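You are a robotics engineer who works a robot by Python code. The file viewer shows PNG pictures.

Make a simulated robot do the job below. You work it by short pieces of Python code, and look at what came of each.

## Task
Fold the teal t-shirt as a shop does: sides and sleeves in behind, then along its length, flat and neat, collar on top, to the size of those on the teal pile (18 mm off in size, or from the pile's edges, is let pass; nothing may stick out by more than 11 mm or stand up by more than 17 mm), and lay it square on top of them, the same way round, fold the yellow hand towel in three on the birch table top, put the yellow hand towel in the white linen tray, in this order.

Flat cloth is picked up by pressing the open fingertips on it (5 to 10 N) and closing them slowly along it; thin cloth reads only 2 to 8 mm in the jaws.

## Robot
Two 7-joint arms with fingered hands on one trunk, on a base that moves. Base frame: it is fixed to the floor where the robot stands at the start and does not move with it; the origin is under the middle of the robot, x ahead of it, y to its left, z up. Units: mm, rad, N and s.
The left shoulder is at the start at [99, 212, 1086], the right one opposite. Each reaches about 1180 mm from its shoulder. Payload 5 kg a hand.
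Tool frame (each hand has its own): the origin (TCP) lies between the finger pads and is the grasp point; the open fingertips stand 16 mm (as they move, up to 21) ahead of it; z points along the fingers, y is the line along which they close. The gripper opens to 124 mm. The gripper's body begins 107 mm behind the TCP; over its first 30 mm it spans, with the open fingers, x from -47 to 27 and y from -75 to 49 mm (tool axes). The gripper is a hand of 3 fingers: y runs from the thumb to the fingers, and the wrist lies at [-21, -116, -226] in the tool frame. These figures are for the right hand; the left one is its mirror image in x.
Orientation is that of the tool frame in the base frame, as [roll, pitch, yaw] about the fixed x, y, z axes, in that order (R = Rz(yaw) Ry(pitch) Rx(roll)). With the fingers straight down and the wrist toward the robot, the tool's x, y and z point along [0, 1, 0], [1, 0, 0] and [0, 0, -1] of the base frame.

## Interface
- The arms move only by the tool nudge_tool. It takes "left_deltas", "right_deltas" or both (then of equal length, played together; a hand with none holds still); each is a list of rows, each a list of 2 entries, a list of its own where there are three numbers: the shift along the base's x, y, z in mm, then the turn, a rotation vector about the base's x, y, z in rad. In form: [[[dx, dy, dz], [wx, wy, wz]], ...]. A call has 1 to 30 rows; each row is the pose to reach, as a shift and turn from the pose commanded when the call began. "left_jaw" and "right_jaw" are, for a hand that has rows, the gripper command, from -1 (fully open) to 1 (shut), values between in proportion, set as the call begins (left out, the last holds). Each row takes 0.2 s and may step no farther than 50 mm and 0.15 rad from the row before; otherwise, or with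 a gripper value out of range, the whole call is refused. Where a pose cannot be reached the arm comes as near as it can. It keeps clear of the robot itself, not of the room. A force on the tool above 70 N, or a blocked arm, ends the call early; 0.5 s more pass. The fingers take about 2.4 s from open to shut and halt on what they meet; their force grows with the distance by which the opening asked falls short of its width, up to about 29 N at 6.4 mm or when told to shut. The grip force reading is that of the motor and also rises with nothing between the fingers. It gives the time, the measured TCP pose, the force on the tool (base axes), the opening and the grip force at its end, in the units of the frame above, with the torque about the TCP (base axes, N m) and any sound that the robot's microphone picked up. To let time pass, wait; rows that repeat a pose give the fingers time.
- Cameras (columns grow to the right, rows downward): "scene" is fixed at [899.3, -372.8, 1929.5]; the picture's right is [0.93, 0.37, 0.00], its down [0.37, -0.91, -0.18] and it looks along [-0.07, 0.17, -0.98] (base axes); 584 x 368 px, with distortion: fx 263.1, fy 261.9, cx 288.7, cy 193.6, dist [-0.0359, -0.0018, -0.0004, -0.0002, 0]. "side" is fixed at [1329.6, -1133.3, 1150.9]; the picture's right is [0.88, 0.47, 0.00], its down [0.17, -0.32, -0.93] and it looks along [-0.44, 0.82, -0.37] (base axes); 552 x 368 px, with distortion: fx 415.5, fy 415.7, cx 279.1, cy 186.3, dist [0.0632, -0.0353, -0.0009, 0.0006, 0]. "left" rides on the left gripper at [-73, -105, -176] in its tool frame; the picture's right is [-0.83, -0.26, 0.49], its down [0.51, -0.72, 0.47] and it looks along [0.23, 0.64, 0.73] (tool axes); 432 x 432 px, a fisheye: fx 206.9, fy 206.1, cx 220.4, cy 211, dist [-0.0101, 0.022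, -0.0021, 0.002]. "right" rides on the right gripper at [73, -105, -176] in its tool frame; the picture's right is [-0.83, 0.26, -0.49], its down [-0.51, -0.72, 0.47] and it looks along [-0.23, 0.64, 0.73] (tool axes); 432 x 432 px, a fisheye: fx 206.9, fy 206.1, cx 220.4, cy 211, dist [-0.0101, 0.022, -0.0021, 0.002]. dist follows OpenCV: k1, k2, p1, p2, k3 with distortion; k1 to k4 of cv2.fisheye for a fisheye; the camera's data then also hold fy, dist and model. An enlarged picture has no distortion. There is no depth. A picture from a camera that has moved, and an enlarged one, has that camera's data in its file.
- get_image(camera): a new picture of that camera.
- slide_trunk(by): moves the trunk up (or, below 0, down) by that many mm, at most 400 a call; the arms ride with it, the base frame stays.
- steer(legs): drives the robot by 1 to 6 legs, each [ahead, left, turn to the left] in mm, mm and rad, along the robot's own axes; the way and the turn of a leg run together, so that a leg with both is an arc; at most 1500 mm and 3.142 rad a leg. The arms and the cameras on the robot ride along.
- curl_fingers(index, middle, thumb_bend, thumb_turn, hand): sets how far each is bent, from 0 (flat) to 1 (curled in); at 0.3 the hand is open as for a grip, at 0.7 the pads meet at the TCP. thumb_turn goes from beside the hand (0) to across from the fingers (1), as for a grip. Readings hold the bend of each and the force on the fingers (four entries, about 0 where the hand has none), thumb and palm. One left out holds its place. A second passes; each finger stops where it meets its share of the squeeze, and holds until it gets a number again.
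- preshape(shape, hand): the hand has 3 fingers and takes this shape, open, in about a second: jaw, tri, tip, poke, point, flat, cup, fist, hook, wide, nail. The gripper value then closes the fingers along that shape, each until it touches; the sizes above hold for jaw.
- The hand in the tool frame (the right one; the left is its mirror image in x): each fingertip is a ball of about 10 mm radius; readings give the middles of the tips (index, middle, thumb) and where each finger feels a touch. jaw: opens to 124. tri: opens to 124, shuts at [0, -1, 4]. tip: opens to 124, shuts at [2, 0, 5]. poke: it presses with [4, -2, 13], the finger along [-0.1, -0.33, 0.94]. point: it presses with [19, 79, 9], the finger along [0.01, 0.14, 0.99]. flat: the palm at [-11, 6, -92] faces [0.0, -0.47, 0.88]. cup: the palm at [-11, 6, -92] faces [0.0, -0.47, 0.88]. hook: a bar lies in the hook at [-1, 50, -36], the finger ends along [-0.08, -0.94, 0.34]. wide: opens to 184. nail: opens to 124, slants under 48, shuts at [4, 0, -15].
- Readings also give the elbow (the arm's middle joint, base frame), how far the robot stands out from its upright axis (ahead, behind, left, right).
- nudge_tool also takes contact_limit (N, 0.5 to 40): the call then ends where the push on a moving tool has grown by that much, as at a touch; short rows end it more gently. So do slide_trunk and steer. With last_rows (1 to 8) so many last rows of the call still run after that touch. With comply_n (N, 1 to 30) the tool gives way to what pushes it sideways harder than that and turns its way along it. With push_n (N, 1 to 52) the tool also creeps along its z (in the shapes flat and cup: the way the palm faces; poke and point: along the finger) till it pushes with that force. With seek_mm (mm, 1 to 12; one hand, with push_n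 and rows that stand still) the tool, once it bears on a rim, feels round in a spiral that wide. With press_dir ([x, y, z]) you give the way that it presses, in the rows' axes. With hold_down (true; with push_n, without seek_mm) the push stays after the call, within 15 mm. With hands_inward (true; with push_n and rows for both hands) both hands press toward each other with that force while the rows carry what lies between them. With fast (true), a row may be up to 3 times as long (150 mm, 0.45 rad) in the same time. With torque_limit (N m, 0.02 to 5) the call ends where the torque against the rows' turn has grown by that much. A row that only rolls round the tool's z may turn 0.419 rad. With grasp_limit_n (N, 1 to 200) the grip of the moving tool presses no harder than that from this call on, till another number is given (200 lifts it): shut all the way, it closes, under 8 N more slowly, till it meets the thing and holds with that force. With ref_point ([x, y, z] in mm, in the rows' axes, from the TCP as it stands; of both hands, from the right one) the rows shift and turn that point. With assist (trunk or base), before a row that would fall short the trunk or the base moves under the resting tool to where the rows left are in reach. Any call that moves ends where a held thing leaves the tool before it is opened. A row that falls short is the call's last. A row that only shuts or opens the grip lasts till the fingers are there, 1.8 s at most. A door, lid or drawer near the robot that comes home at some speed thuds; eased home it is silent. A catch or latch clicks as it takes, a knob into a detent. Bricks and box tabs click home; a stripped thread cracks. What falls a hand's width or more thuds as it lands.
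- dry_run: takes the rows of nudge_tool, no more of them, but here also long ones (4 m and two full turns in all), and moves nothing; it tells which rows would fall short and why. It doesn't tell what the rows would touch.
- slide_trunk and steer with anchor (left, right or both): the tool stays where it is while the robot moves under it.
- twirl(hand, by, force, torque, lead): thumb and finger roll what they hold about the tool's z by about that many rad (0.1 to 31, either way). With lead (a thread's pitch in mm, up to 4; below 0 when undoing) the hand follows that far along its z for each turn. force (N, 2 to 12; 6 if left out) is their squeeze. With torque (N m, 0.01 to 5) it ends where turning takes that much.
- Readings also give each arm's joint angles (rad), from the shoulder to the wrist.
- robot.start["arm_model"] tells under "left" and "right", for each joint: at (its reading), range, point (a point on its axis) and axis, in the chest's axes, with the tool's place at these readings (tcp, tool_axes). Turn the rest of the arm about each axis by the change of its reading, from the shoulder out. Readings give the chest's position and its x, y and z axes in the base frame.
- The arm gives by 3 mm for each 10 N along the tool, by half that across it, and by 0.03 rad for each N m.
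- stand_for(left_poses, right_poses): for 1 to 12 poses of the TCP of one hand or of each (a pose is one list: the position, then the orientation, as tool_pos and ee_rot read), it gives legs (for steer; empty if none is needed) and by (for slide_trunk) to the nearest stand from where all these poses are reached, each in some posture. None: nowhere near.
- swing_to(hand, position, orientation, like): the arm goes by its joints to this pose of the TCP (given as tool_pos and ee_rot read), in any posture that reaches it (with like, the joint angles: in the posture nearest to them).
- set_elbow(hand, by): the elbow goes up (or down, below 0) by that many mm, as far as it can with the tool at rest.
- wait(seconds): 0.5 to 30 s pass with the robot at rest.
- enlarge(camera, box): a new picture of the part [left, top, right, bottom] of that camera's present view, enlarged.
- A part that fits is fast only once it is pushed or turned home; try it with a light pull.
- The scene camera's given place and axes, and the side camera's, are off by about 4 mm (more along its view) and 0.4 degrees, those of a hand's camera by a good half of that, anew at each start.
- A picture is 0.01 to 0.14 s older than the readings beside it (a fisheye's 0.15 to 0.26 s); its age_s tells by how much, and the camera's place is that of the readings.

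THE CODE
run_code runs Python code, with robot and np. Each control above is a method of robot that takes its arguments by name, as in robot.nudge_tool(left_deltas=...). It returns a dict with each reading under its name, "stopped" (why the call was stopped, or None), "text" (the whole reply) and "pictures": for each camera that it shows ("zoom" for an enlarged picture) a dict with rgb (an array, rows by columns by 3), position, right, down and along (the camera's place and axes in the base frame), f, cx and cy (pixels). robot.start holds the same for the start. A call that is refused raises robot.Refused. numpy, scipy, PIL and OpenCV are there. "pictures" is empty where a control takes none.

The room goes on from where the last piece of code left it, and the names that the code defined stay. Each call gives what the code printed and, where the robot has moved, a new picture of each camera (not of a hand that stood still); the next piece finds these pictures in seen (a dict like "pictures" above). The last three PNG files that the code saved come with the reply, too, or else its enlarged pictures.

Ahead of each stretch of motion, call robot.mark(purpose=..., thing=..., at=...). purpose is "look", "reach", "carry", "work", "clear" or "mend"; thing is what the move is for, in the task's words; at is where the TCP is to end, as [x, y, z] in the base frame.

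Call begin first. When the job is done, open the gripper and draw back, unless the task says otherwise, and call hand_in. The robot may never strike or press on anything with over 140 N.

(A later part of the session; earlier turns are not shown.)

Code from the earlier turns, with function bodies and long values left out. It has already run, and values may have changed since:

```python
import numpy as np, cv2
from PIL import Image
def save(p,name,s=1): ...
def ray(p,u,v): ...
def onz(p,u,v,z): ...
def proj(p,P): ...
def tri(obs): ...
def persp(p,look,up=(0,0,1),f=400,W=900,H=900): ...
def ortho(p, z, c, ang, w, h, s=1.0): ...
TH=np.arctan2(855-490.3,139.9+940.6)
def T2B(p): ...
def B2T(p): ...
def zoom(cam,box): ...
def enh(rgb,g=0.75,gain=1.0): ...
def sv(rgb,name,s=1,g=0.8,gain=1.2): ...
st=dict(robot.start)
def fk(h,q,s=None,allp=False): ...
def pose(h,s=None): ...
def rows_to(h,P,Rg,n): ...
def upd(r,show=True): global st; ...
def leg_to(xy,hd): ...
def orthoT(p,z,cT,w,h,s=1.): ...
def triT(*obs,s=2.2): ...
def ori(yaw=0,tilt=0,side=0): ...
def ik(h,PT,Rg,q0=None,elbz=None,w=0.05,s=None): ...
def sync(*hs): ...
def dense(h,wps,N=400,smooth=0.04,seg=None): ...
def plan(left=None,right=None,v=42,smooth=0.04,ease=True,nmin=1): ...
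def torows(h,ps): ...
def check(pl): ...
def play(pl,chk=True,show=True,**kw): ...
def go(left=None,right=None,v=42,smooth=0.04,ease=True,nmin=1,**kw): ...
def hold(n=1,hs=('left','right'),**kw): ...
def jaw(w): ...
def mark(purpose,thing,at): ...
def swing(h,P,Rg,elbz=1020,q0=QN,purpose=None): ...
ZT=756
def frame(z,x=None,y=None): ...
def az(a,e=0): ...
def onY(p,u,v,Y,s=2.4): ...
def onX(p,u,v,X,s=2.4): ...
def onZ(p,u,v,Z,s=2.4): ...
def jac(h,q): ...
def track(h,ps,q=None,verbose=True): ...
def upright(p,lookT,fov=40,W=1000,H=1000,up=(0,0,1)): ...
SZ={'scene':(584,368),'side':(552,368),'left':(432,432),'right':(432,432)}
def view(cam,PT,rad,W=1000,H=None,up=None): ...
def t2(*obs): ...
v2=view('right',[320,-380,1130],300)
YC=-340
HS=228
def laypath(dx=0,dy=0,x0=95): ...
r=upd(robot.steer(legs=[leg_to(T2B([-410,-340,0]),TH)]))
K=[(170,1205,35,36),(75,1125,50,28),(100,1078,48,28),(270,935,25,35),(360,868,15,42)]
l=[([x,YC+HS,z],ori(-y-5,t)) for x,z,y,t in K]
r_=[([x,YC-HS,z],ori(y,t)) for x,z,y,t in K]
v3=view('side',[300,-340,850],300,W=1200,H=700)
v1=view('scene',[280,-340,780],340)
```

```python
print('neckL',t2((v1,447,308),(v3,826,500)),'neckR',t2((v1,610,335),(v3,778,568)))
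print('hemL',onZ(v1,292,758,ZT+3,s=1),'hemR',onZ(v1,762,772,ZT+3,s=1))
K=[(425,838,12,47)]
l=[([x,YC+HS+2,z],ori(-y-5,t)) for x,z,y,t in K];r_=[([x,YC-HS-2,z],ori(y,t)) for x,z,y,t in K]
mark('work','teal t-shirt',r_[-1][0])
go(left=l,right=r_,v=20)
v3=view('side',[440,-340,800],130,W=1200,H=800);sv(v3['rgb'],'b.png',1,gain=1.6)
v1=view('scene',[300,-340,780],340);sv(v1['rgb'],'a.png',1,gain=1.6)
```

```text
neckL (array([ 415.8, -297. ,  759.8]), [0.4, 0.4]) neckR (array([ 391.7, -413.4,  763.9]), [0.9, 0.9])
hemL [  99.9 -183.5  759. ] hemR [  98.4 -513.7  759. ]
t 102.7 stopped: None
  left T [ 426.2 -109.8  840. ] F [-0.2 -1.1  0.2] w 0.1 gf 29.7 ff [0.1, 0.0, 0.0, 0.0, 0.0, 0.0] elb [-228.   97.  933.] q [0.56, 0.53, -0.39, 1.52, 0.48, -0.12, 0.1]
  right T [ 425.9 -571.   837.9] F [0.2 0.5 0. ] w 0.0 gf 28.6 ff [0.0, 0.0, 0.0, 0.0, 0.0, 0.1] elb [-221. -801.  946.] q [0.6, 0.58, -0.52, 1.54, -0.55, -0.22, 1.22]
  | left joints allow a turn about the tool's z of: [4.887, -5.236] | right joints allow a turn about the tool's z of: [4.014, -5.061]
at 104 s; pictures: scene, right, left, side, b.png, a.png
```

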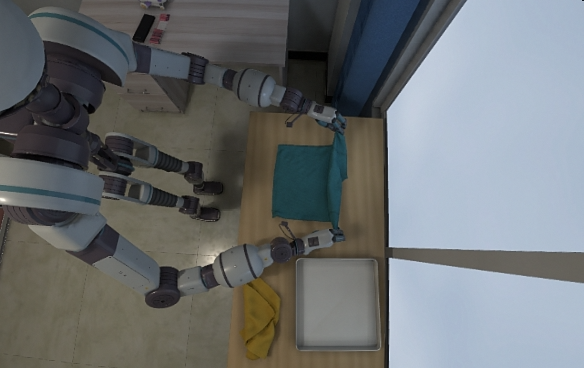

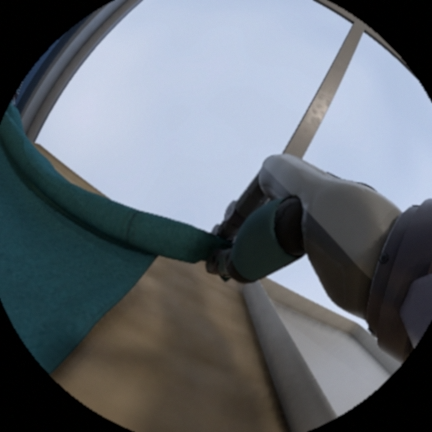

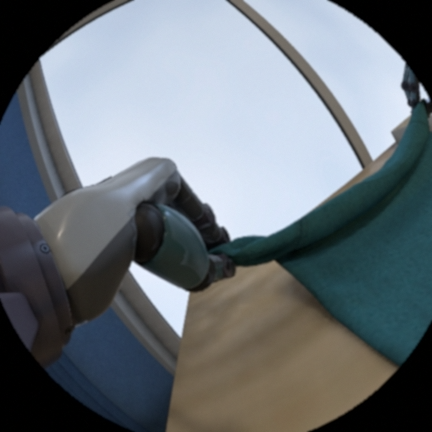

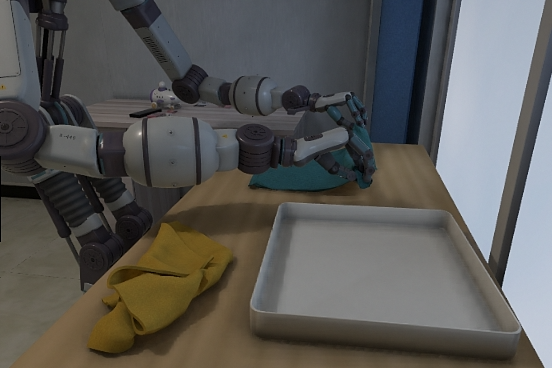

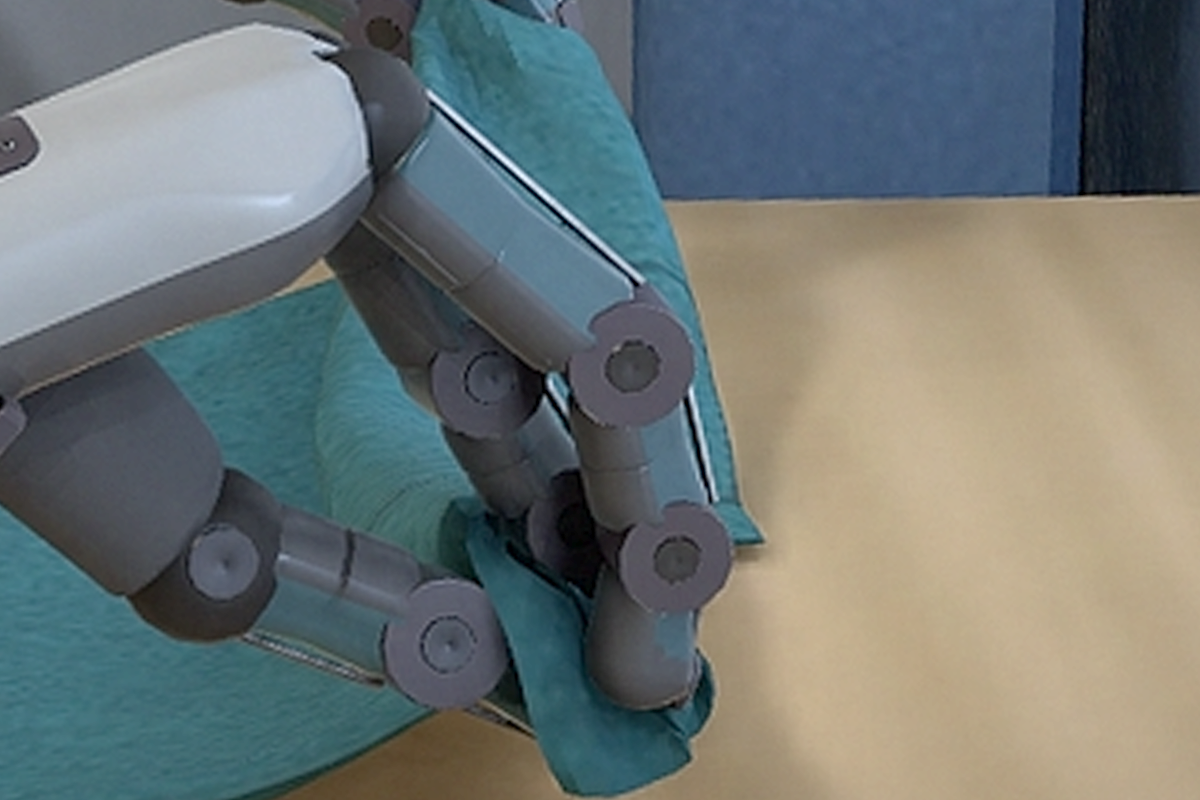

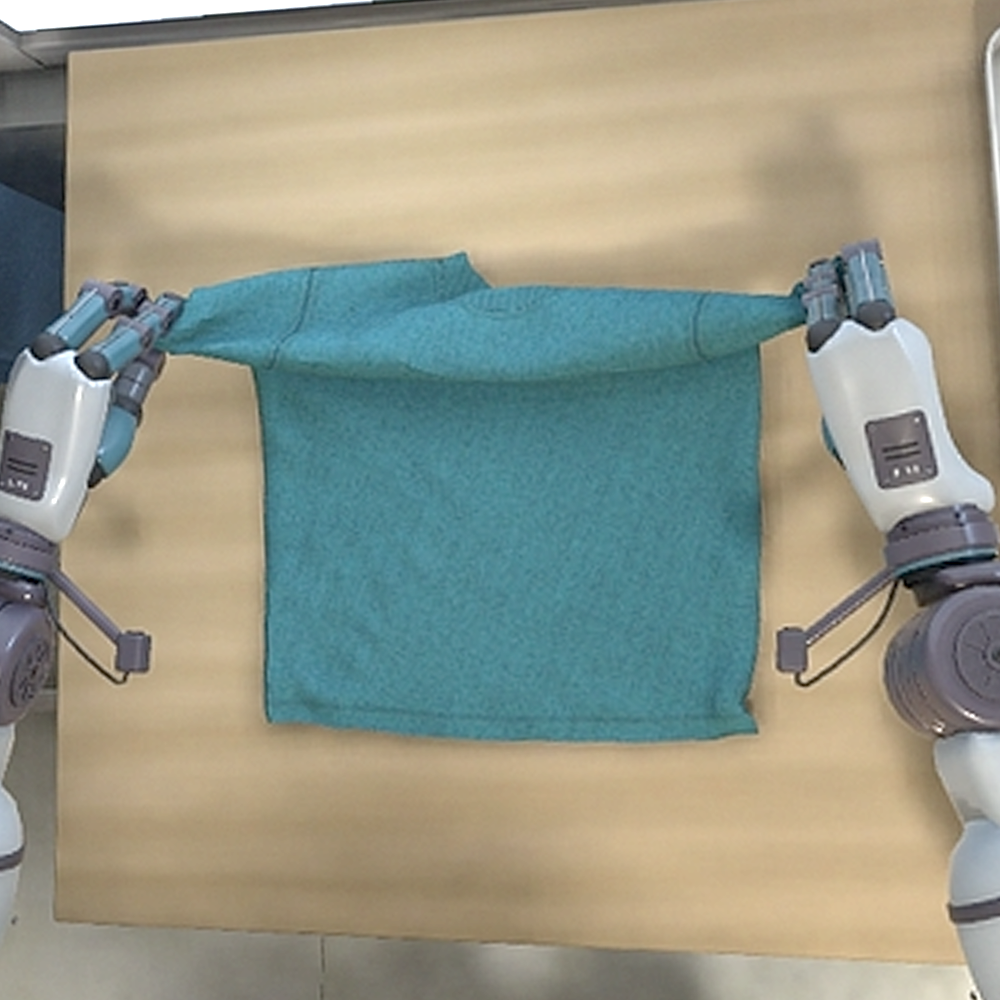

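```python
K=[(400,878,12,47),(385,872,12,47),(345,825,12,42)]
l=[([x,YC+HS+2,z],ori(-y-5,t)) for x,z,y,t in K];r_=[([x-3*i,YC-HS-2,z],ori(y,t)) for i,(x,z,y,t) in enumerate(K)]
mark('mend','teal t-shirt',r_[-1][0])
go(left=l,right=r_,v=20,smooth=0.03)
v3=view('side',[400,-340,800],160,W=1200,H=800);sv(v3['rgb'],'b.png',1,gain=1.6)
v1=view('scene',[300,-340,780],340);sv(v1['rgb'],'a.png',1,gain=1.6)
```

```text
t 105.9 stopped: None
  left T [ 345.1 -110.5  824.7] F [ 0.1 -0.5 -0.1] w 0.1 gf 28.7 ff [0.0, 0.0, 0.0, 0.0, 0.0, 0.0] elb [-301.  105.  915.] q [0.38, 0.53, -0.28, 1.73, 0.42, -0.26, 0.11]
  right T [ 339.9 -571.6  823.5] F [-0.2  0.2  0.8] w 0.0 gf 28.9 ff [0.1, 0.1, 0.0, 0.0, 0.1, 0.0] elb [-274. -852.  965.] q [0.48, 0.71, -0.58, 1.76, -0.5, -0.36, 1.23]
  | left joints allow a turn about the tool's z of: [4.887, -4.014] | right joints allow a turn about the tool's z of: [3.84, -5.061]
at 107 s; pictures: scene, right, left, side, b.png, a.png
```

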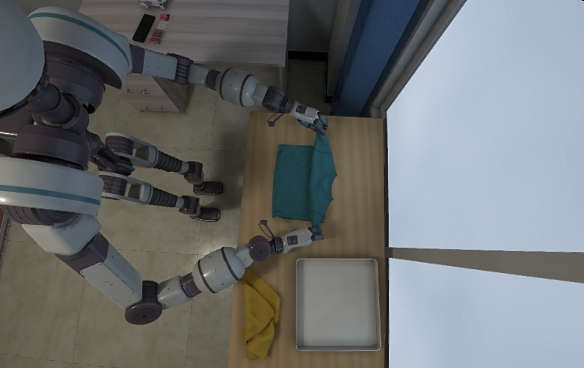

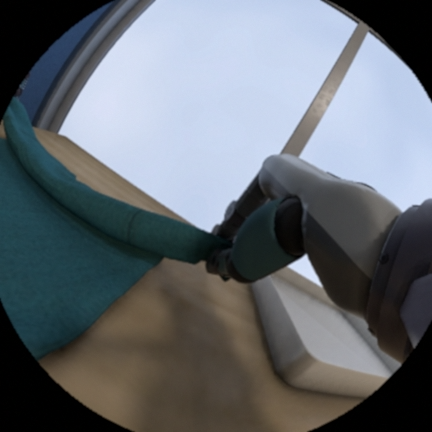

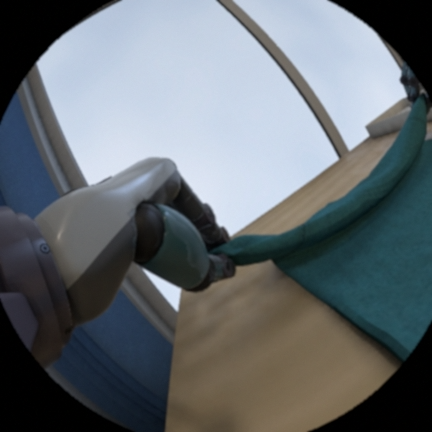

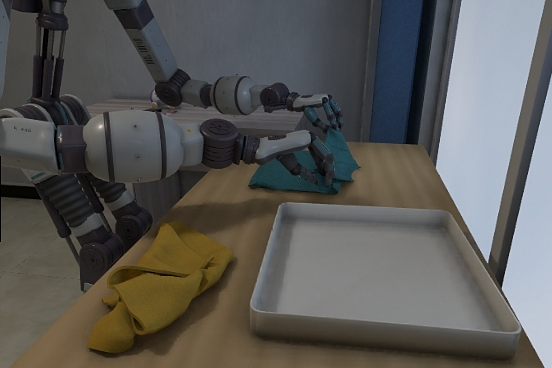

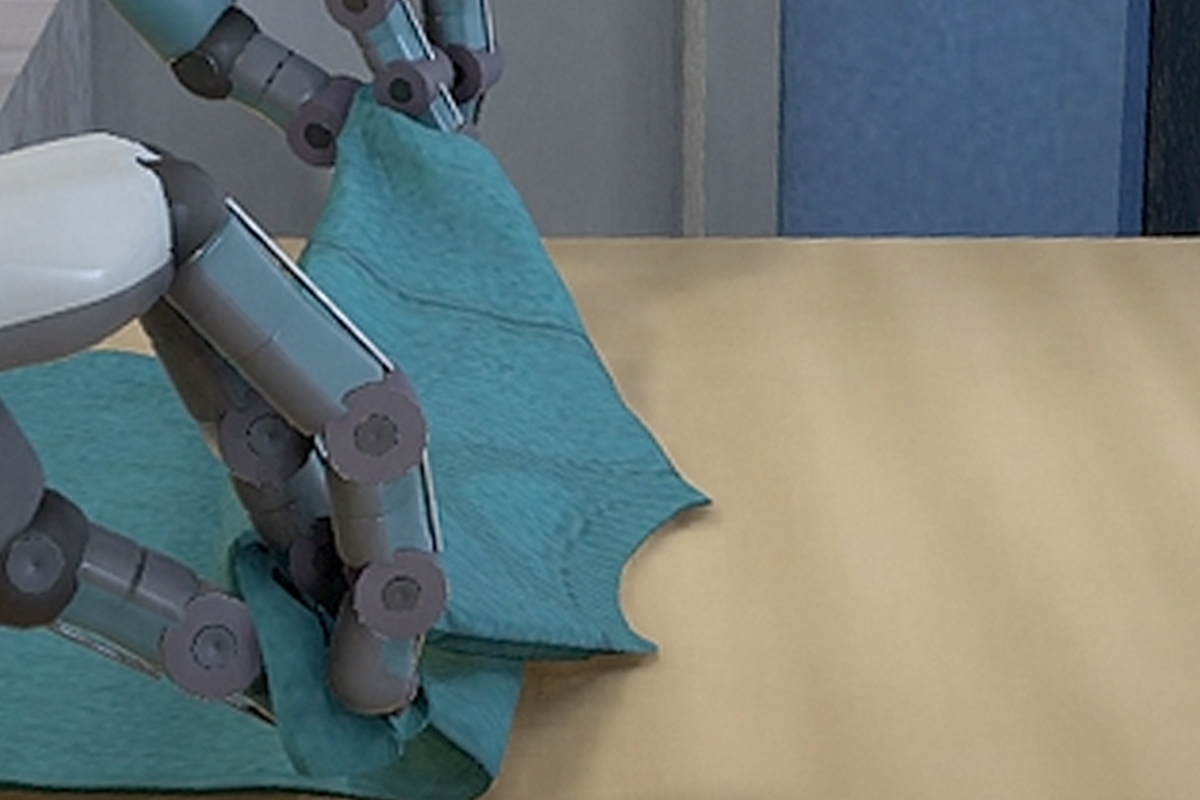

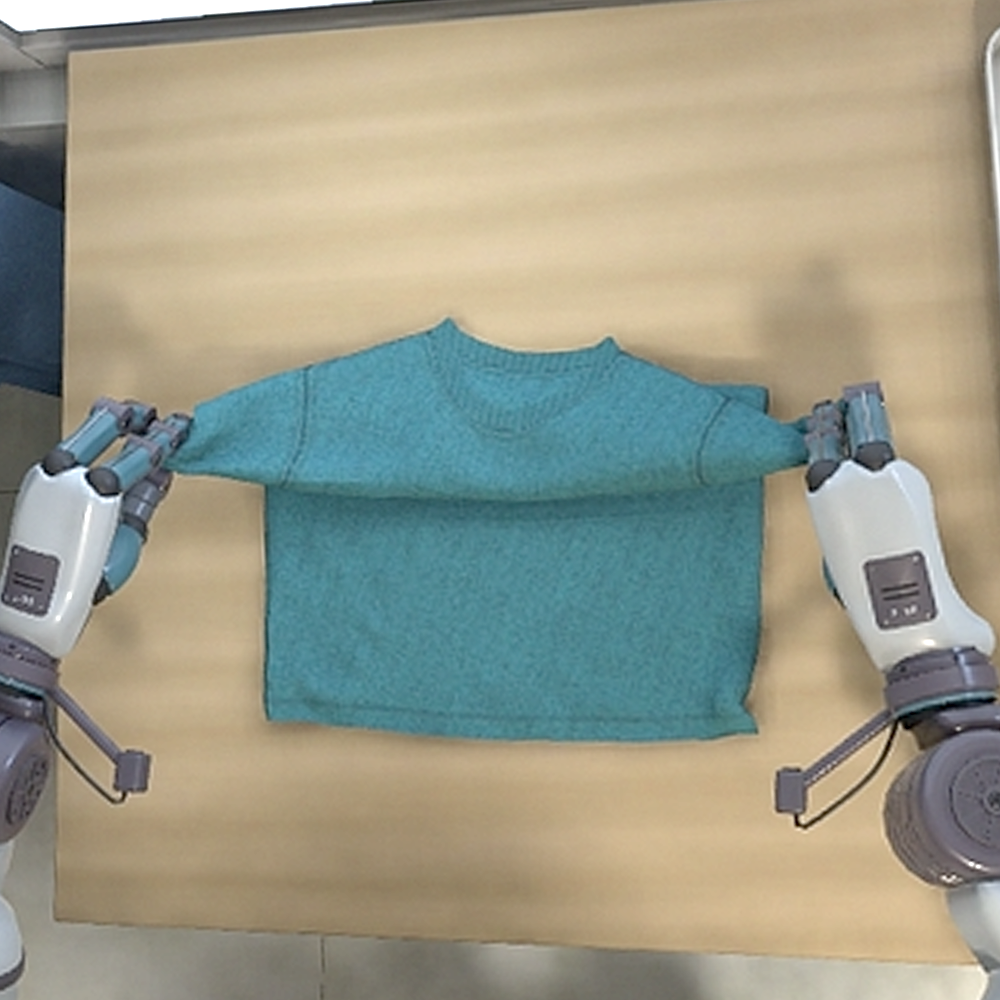

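```python
K=[(355,800,12,38),(440,795,12,32)]
l=[([x,YC+HS+2,z],ori(-y-5,t)) for x,z,y,t in K];r_=[([x,YC-HS-2,z],ori(y,t)) for i,(x,z,y,t) in enumerate(K)]
mark('work','teal t-shirt',r_[-1][0])
go(left=l,right=r_,v=18,smooth=0.03)
v3=view('side',[420,-340,780],200,W=1200,H=700);sv(v3['rgb'],'b.png',1,gain=1.6)
v1=view('scene',[330,-340,780],340);sv(v1['rgb'],'a.png',1,gain=1.6)
```

```text
t 109.2 stopped: None
  left T [ 439.8 -109.3  795.4] F [ 0.3  0.1 -0.5] w 0.1 gf 28.9 ff [0.0, 0.1, 0.0, 0.1, 0.0, 0.1] elb [-185.   98.  952.] q [0.66, 0.53, -0.46, 1.45, 0.54, -0.38, 0.09]
  right T [ 439.9 -570.2  795.1] F [-0.2  0.5 -1.1] w 0.0 gf 28.8 ff [0.0, 0.0, 0.1, 0.0, 0.0, 0.0] elb [-151. -841. 1018.] q [0.86, 0.7, -0.9, 1.47, -0.13, -0.4, 1.1]
  | left joints allow a turn about the tool's z of: [0.349, -4.189] | right joints allow a turn about the tool's z of: [4.014, -5.236]
at 110 s; pictures: scene, right, left, side, b.png, a.png
```

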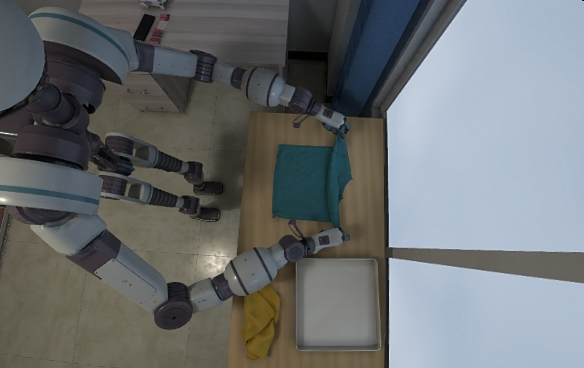

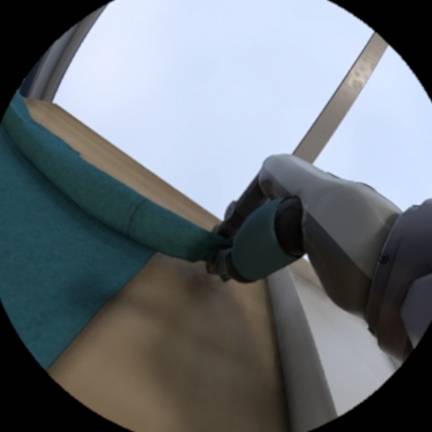

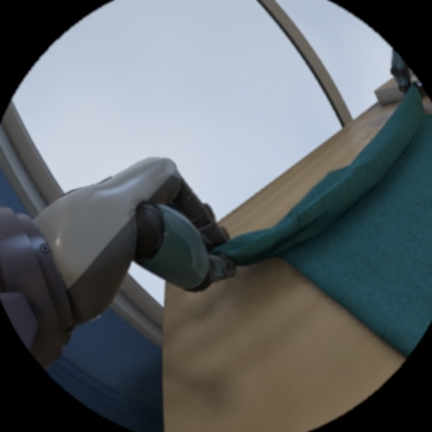

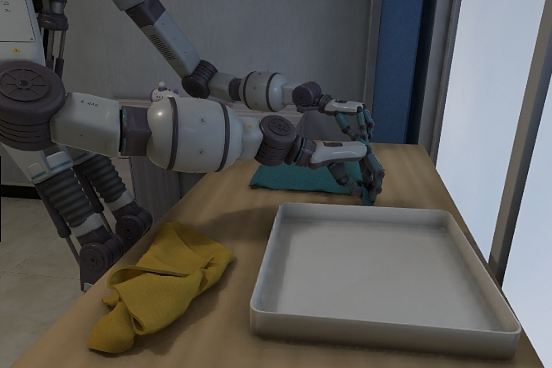

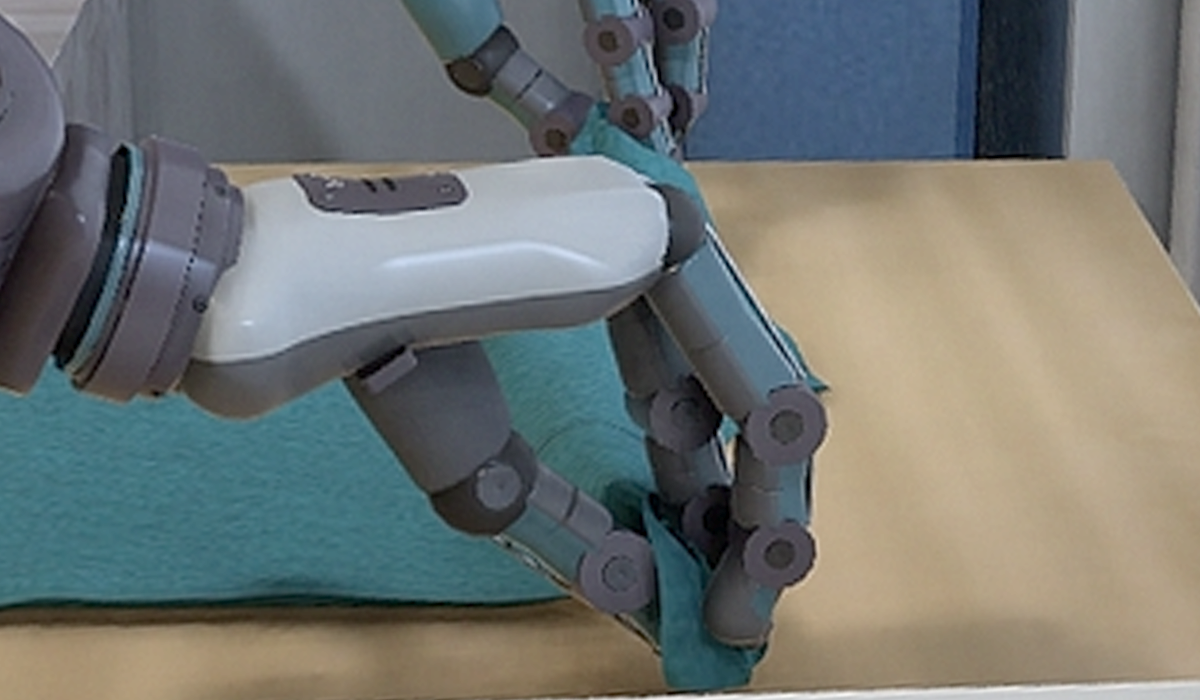

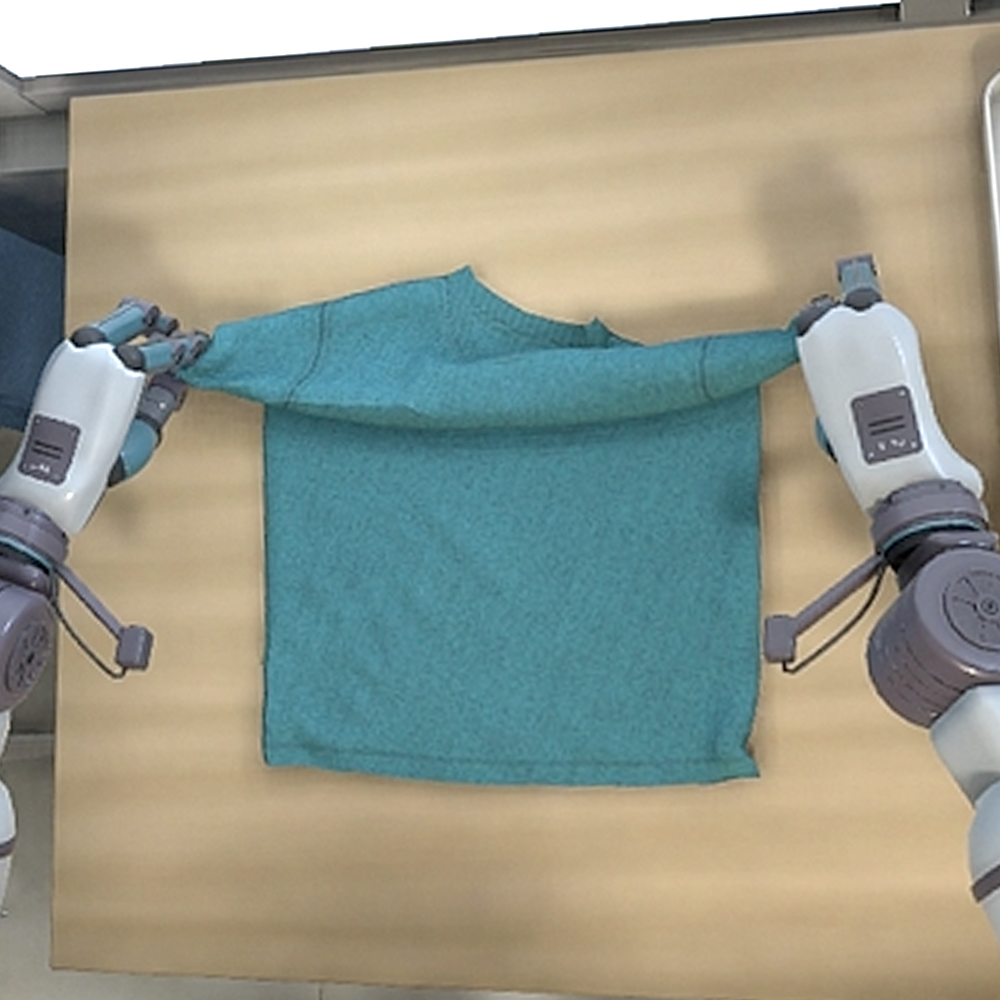

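```python
K=[(400,797,12,28),(368,786,10,15)]
l=[([x,YC+HS+2,z],ori(-y-5,t)) for x,z,y,t in K];r_=[([x-10*i,YC-HS-2,z],ori(y,t)) for i,(x,z,y,t) in enumerate(K)]
mark('mend','teal t-shirt',r_[-1][0])
go(left=l,right=r_,v=22,smooth=0.05,show=False)
mark('clear','teal t-shirt',[370,YC-HS-25,880])
hold(7,left_jaw=jaw(64),right_jaw=jaw(64),show=False)
go(left=[([368,YC+HS+20,815],None),([375,YC+HS+20,880],ori(-15,5))],right=[([358,YC-HS-20,815],None),([370,YC-HS-20,880],ori(15,5))],v=30)
v3=view('side',[400,-340,780],200,W=1200,H=700);sv(v3['rgb'],'b.png',1,gain=1.6)
def top(c=(330,-340),w=640,h=560,s=2.,z=None,cam='scene',name='a.png',gain=1.6,grid=True):
    z=ZT+4 if z is None else z
    p=robot.get_image(camera=cam)['pictures'][cam]
    q=proj(p,T2B([[c[0]+a*h/2,c[1]+b*w/2,z] for a in(-1,0,1) for b in(-1,0,1)]));W_,H_=SZ[cam]
    zz=zoom(cam,[max(0,q[:,0].min()),max(0,q[:,1].min()),min(W_,q[:,0].max()),min(H_,q[:,1].max())])
    im=enh(orthoT(zz,z,c,w,h,s),0.8,gain);raw=im.copy()
    if grid:
        for X in np.arange(np.ceil((c[0]-h/2)/50)*50,c[0]+h/2,50):
            v=int((c[0]+h/2-X)*s);cv2.putText(im,str(int(X)),(2,v+4),0,0.45,(255,0,0),1)
            for Y in np.arange(np.ceil((c[1]-w/2)/50)*50,c[1]+w/2,50):
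                u=int((c[1]+w/2-Y)*s);cv2.drawMarker(im,(u,v),(255,0,0),cv2.MARKER_CROSS,7,1)
        for Y in np.arange(np.ceil((c[1]-w/2)/50)*50,c[1]+w/2,50):
            cv2.putText(im,str(int(Y)),(int((c[1]+w/2-Y)*s)-18,12),0,0.45,(255,0,0),1)
    Image.fromarray(im).save(name)
    return dict(z=zz,raw=raw,c=c,w=w,h=h,s=s,zz=z)
def tp(o,u,v): return np.array([o['c'][0]+o['h']/2-v/o['s'],o['c'][1]+o['w']/2-u/o['s'],o['zz']])
o=top()
```

```text
t 116.7 stopped: None
  left T [375.8 -91.4 879.8] F [0.2 1.  0.1] w 65.7 gf 0.0 ff [0.1, 0.0, 0.0, 0.0, 0.1, 0.0] elb [-149.  126.  990.] q [0.78, 0.6, -0.43, 1.67, 0.62, -1.14, 0.18]
  right T [ 371.3 -590.1  879.4] F [ 0.1 -0.5 -0.2] w 64.4 gf 0.1 ff [0.0, 0.1, 0.1, 0.0, 0.0, 0.0] elb [-104. -909. 1156.] q [1.25, 0.91, -1.22, 1.69, 0.76, -0.83, 0.66]
  | left joints allow a turn about the tool's z of: [3.142, -3.665] | right joints allow a turn about the tool's z of: [2.618, -3.316]
at 117 s; pictures: scene, right, left, side, b.png, a.png
```

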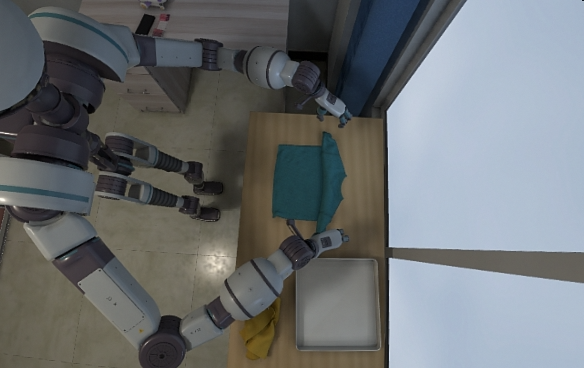

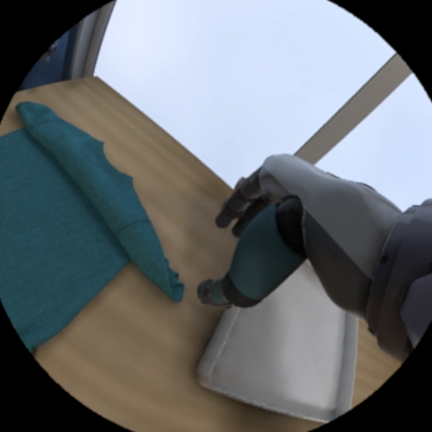

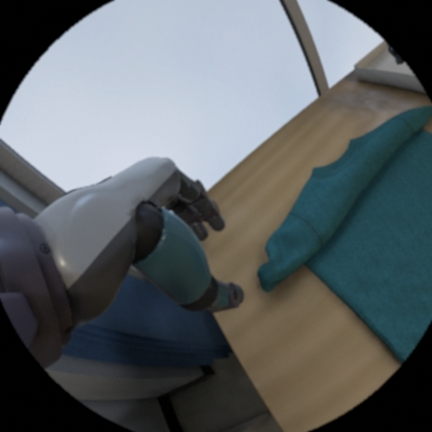

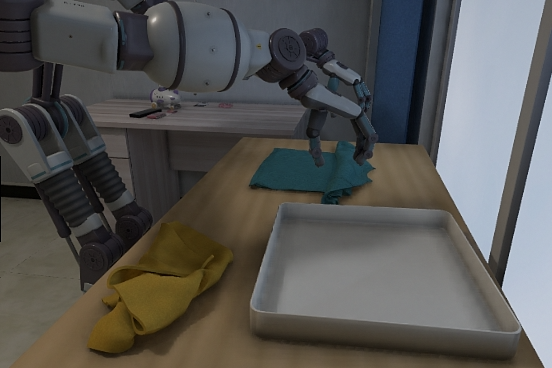

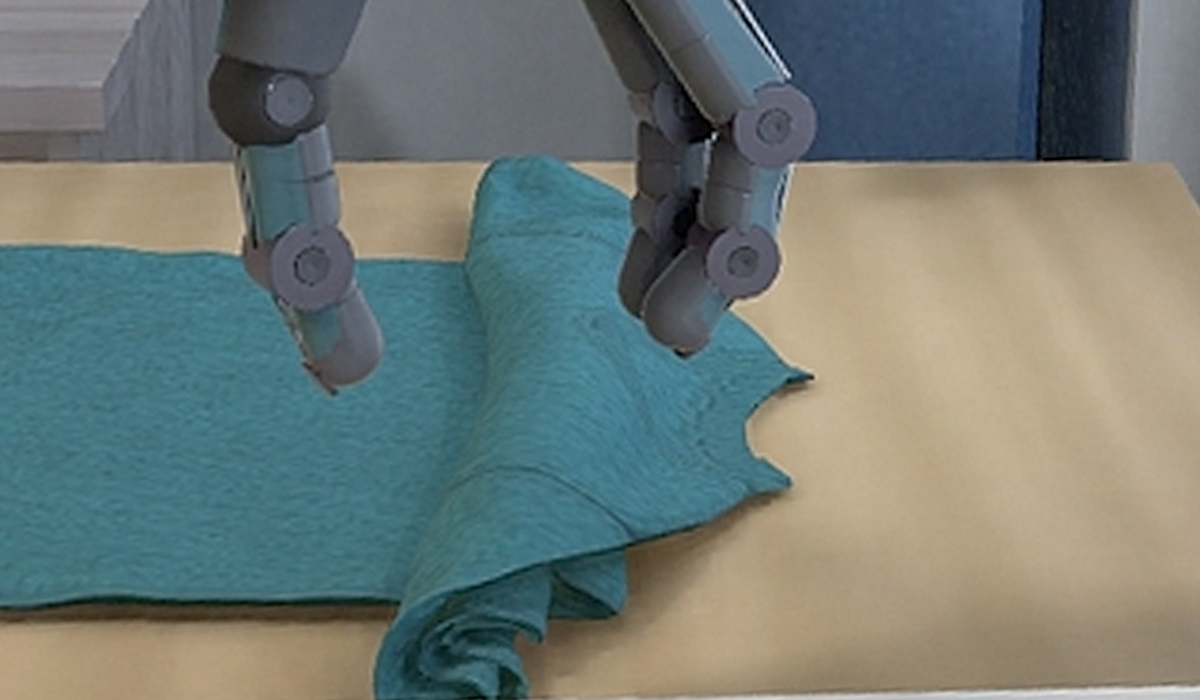

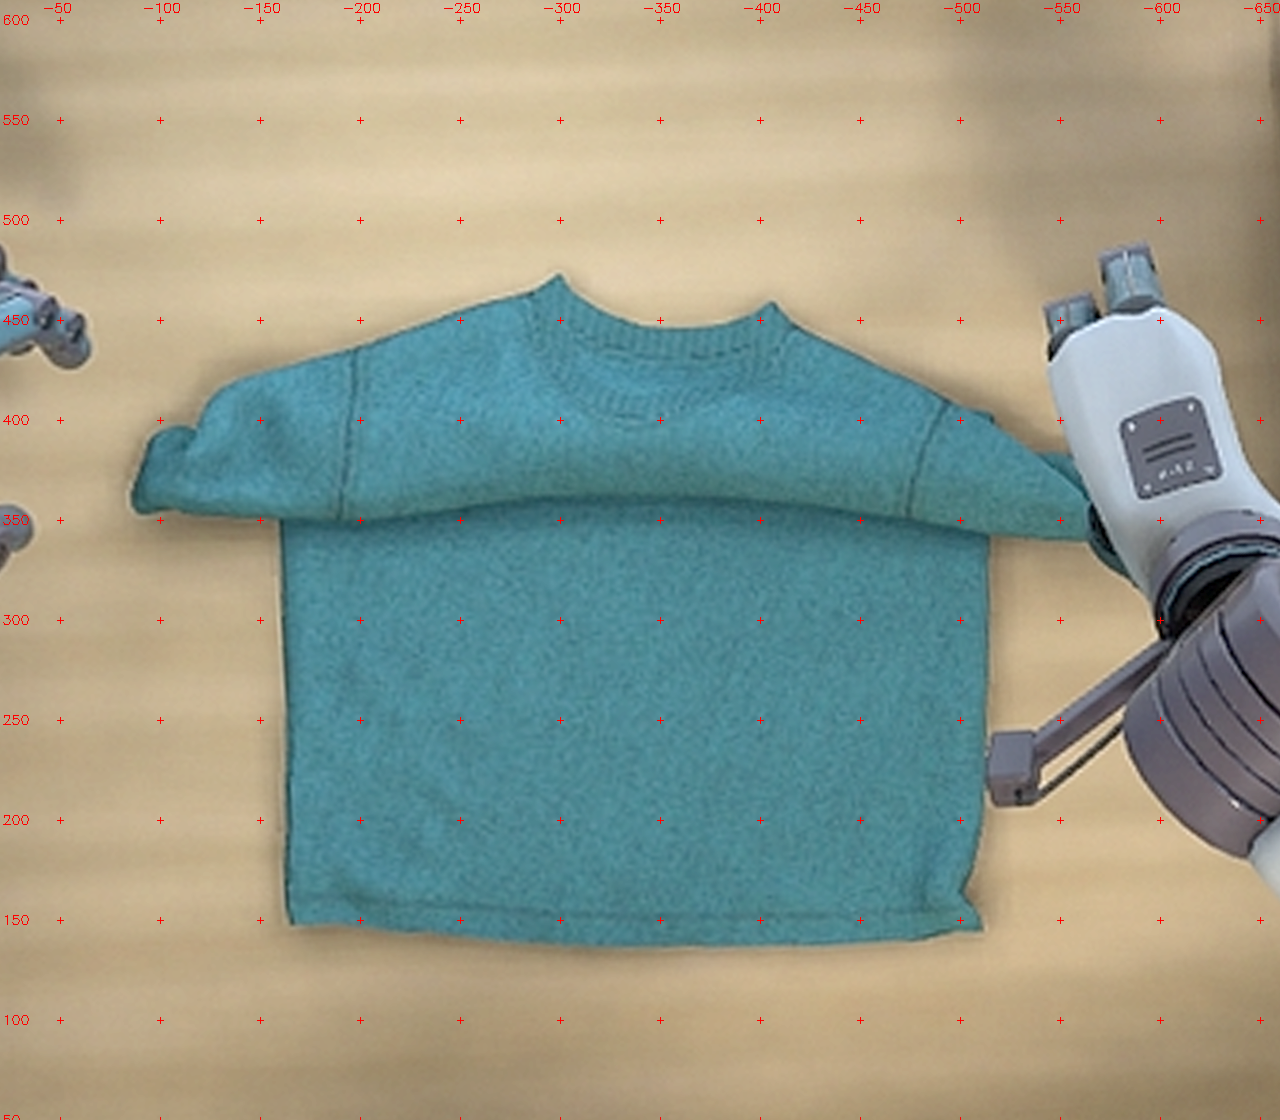

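```python
vs=view('scene',[400,-340,775],200,W=1200,H=700);sv(vs['rgb'],'a.png',1,gain=1.6)
vr=view('right',[400,-440,775],130,W=1000,H=800);sv(vr['rgb'],'b.png',1,gain=2)
vl=view('left',[400,-230,775],130,W=1000,H=800);sv(vl['rgb'],'c.png',1,gain=2)
```

```text
at 117 s; pictures: a.png, b.png, c.png
```

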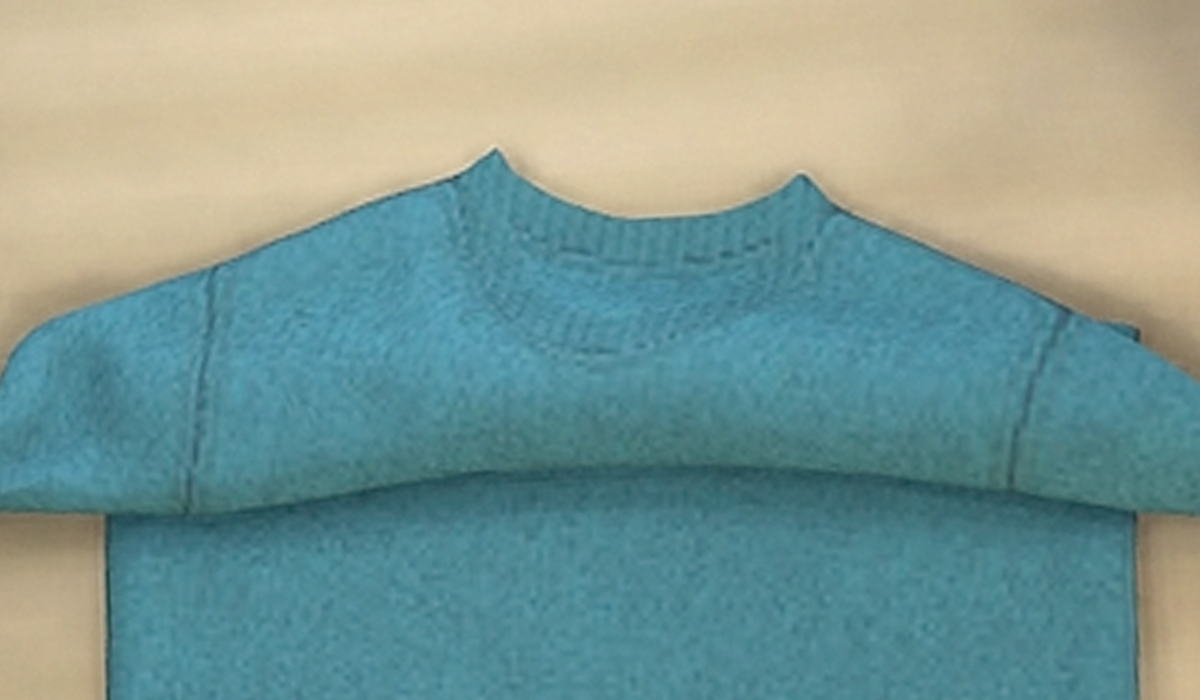

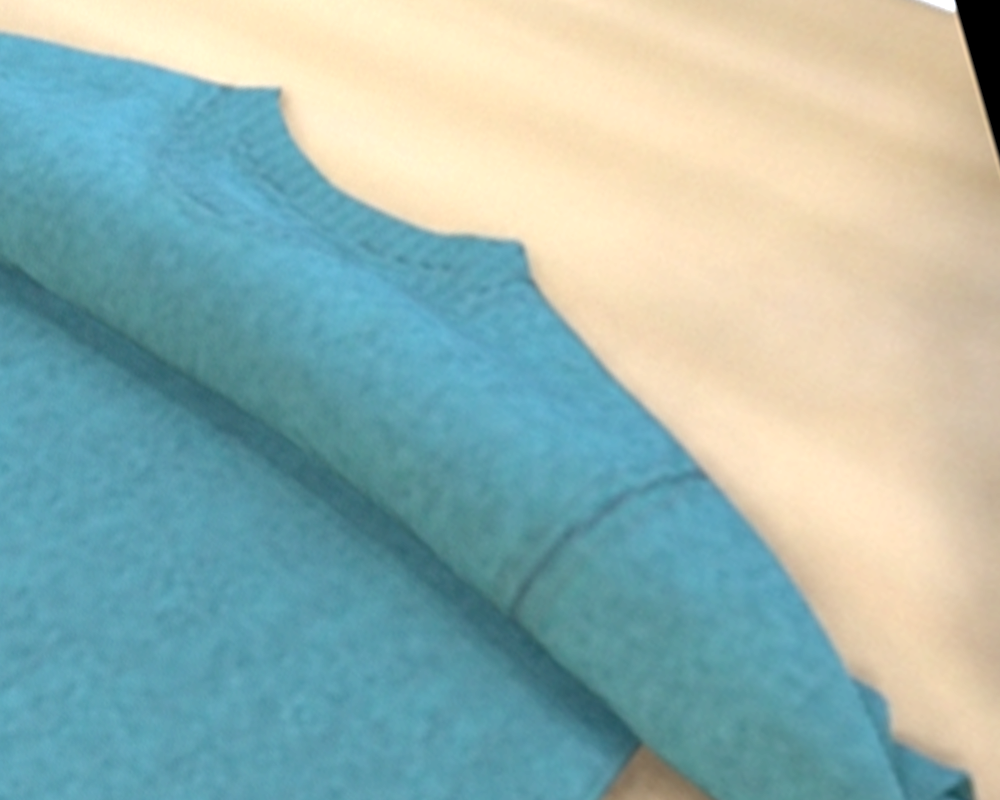

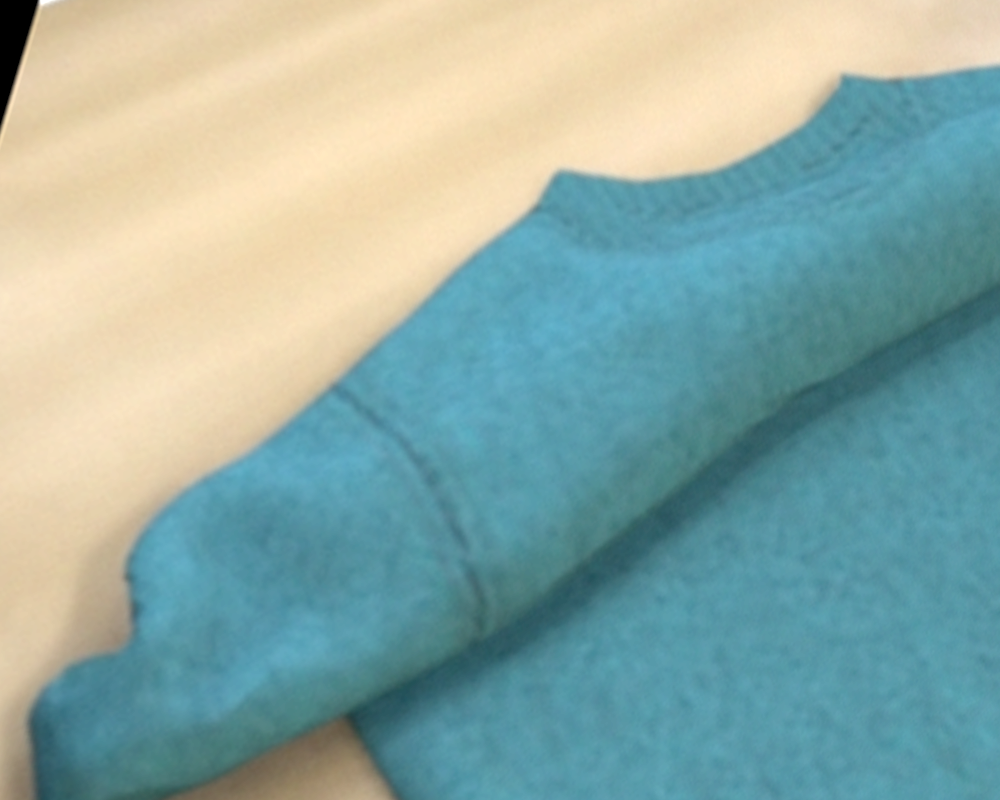

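```python
print('neckL',t2((vs,497,148),(vr,282,89),(vl,558,170),(v3,813,377)))
print('neckR',t2((vs,803,173),(vr,524,243),(vl,843,73),(v3,791,483)))
print('neckL hands',t2((vr,282,89),(vl,558,170)),'neckR hands',t2((vr,524,243),(vl,843,73)))
print('seamL',t2((vs,216,266),(vl,335,386)))
print('seamR',t2((vs,1066,310),(vr,698,470),(v3,634,539)))
print('roll R',t2((vs,1010,488),(vr,514,612)),'roll L',t2((vs,190,513),(vl,483,634)))
print('Zfold R',t2((vs,1138,328),(v3,622,612)))
```

```text
neckL (array([ 474.8, -300. ,  757.7]), [0.9, 1.5, 0.1, 1.0])
neckR (array([ 460.7, -406.5,  758.1]), [0.6, 1.9, 0.4, 1.2])
neckL hands (array([ 475.6, -300.2,  757.9]), [0.7, 0.7]) neckR hands (array([ 461.4, -406.6,  758.5]), [1.2, 1.2])
seamL (array([ 436.4, -199.5,  761.5]), [0.1, 0.1])
seamR (array([ 408.9, -494.1,  773.1]), [1.2, 2.1, 1.2])
roll R (array([ 350.3, -476.8,  776.8]), [0.6, 0.6]) roll L (array([ 350. , -193.2,  766.4]), [0.2, 0.2])
Zfold R (array([ 404. , -516.7,  758.1]), [0.4, 0.4])
at 117 s; pictures: none, as the robot has not moved
```

```python
GL=np.array([435,-232,783.]);GR=np.array([423,-453,783.])
mark('reach','teal t-shirt',GR)
go(left=[(GL+[0,0,60],ori(-5)),(GL,ori(-5))],right=[(GR+[0,0,60],ori(0)),(GR,ori(0))],v=35,left_jaw=jaw(48),right_jaw=jaw(48),show=False)
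hold(4,push_n=5)
print(st['left_fingertips'],st['right_fingertips'])
def hand(h,name,gain=2.2):
    z=zoom(h,[160,160,340,340] if h=='left' else [100,160,280,340]);sv(z['rgb'],name,2,gain=gain)
hand('left','a.png');hand('right','b.png')
v3=view('side',[420,-450,780],110,W=1000,H=700);sv(v3['rgb'],'c.png',1,gain=1.6)
```

```text
t 120.1 stopped: None
  left T [ 435.1 -233.7  780.6] F [ 0.3 -0.1  4.4] w 48.5 gf 0.2 ff [0.0, 0.1, 0.0, 0.0, 0.0, 0.0] elb [-76. -13. 965.] q [0.91, 0.28, -0.58, 1.34, 0.29, -1.14, 0.43]
  right T [ 425.  -454.   781.4] F [1.2 0.4 3.9] w 49.1 gf 0.0 ff [0.1, 0.1, 0.0, 0.0, 0.0, 0.0] elb [ -21. -763. 1080.] q [1.22, 0.52, -1.24, 1.37, 0.51, -1.03, 0.97]
  | left joints allow a turn about the tool's z of: [1.745, -1.571] | right joints allow a turn about the tool's z of: [2.094, -1.92]
[[-8.7, 34.4, 4.4], [16.6, 34.2, 4.9], [0.0, -35.9, 2.7]] [[7.9, 34.1, 5.3], [-15.7, 34.4, 4.0], [-0.3, -35.6, 3.5]]
at 120 s; pictures: scene, right, left, side, a.png, b.png, c.png
```

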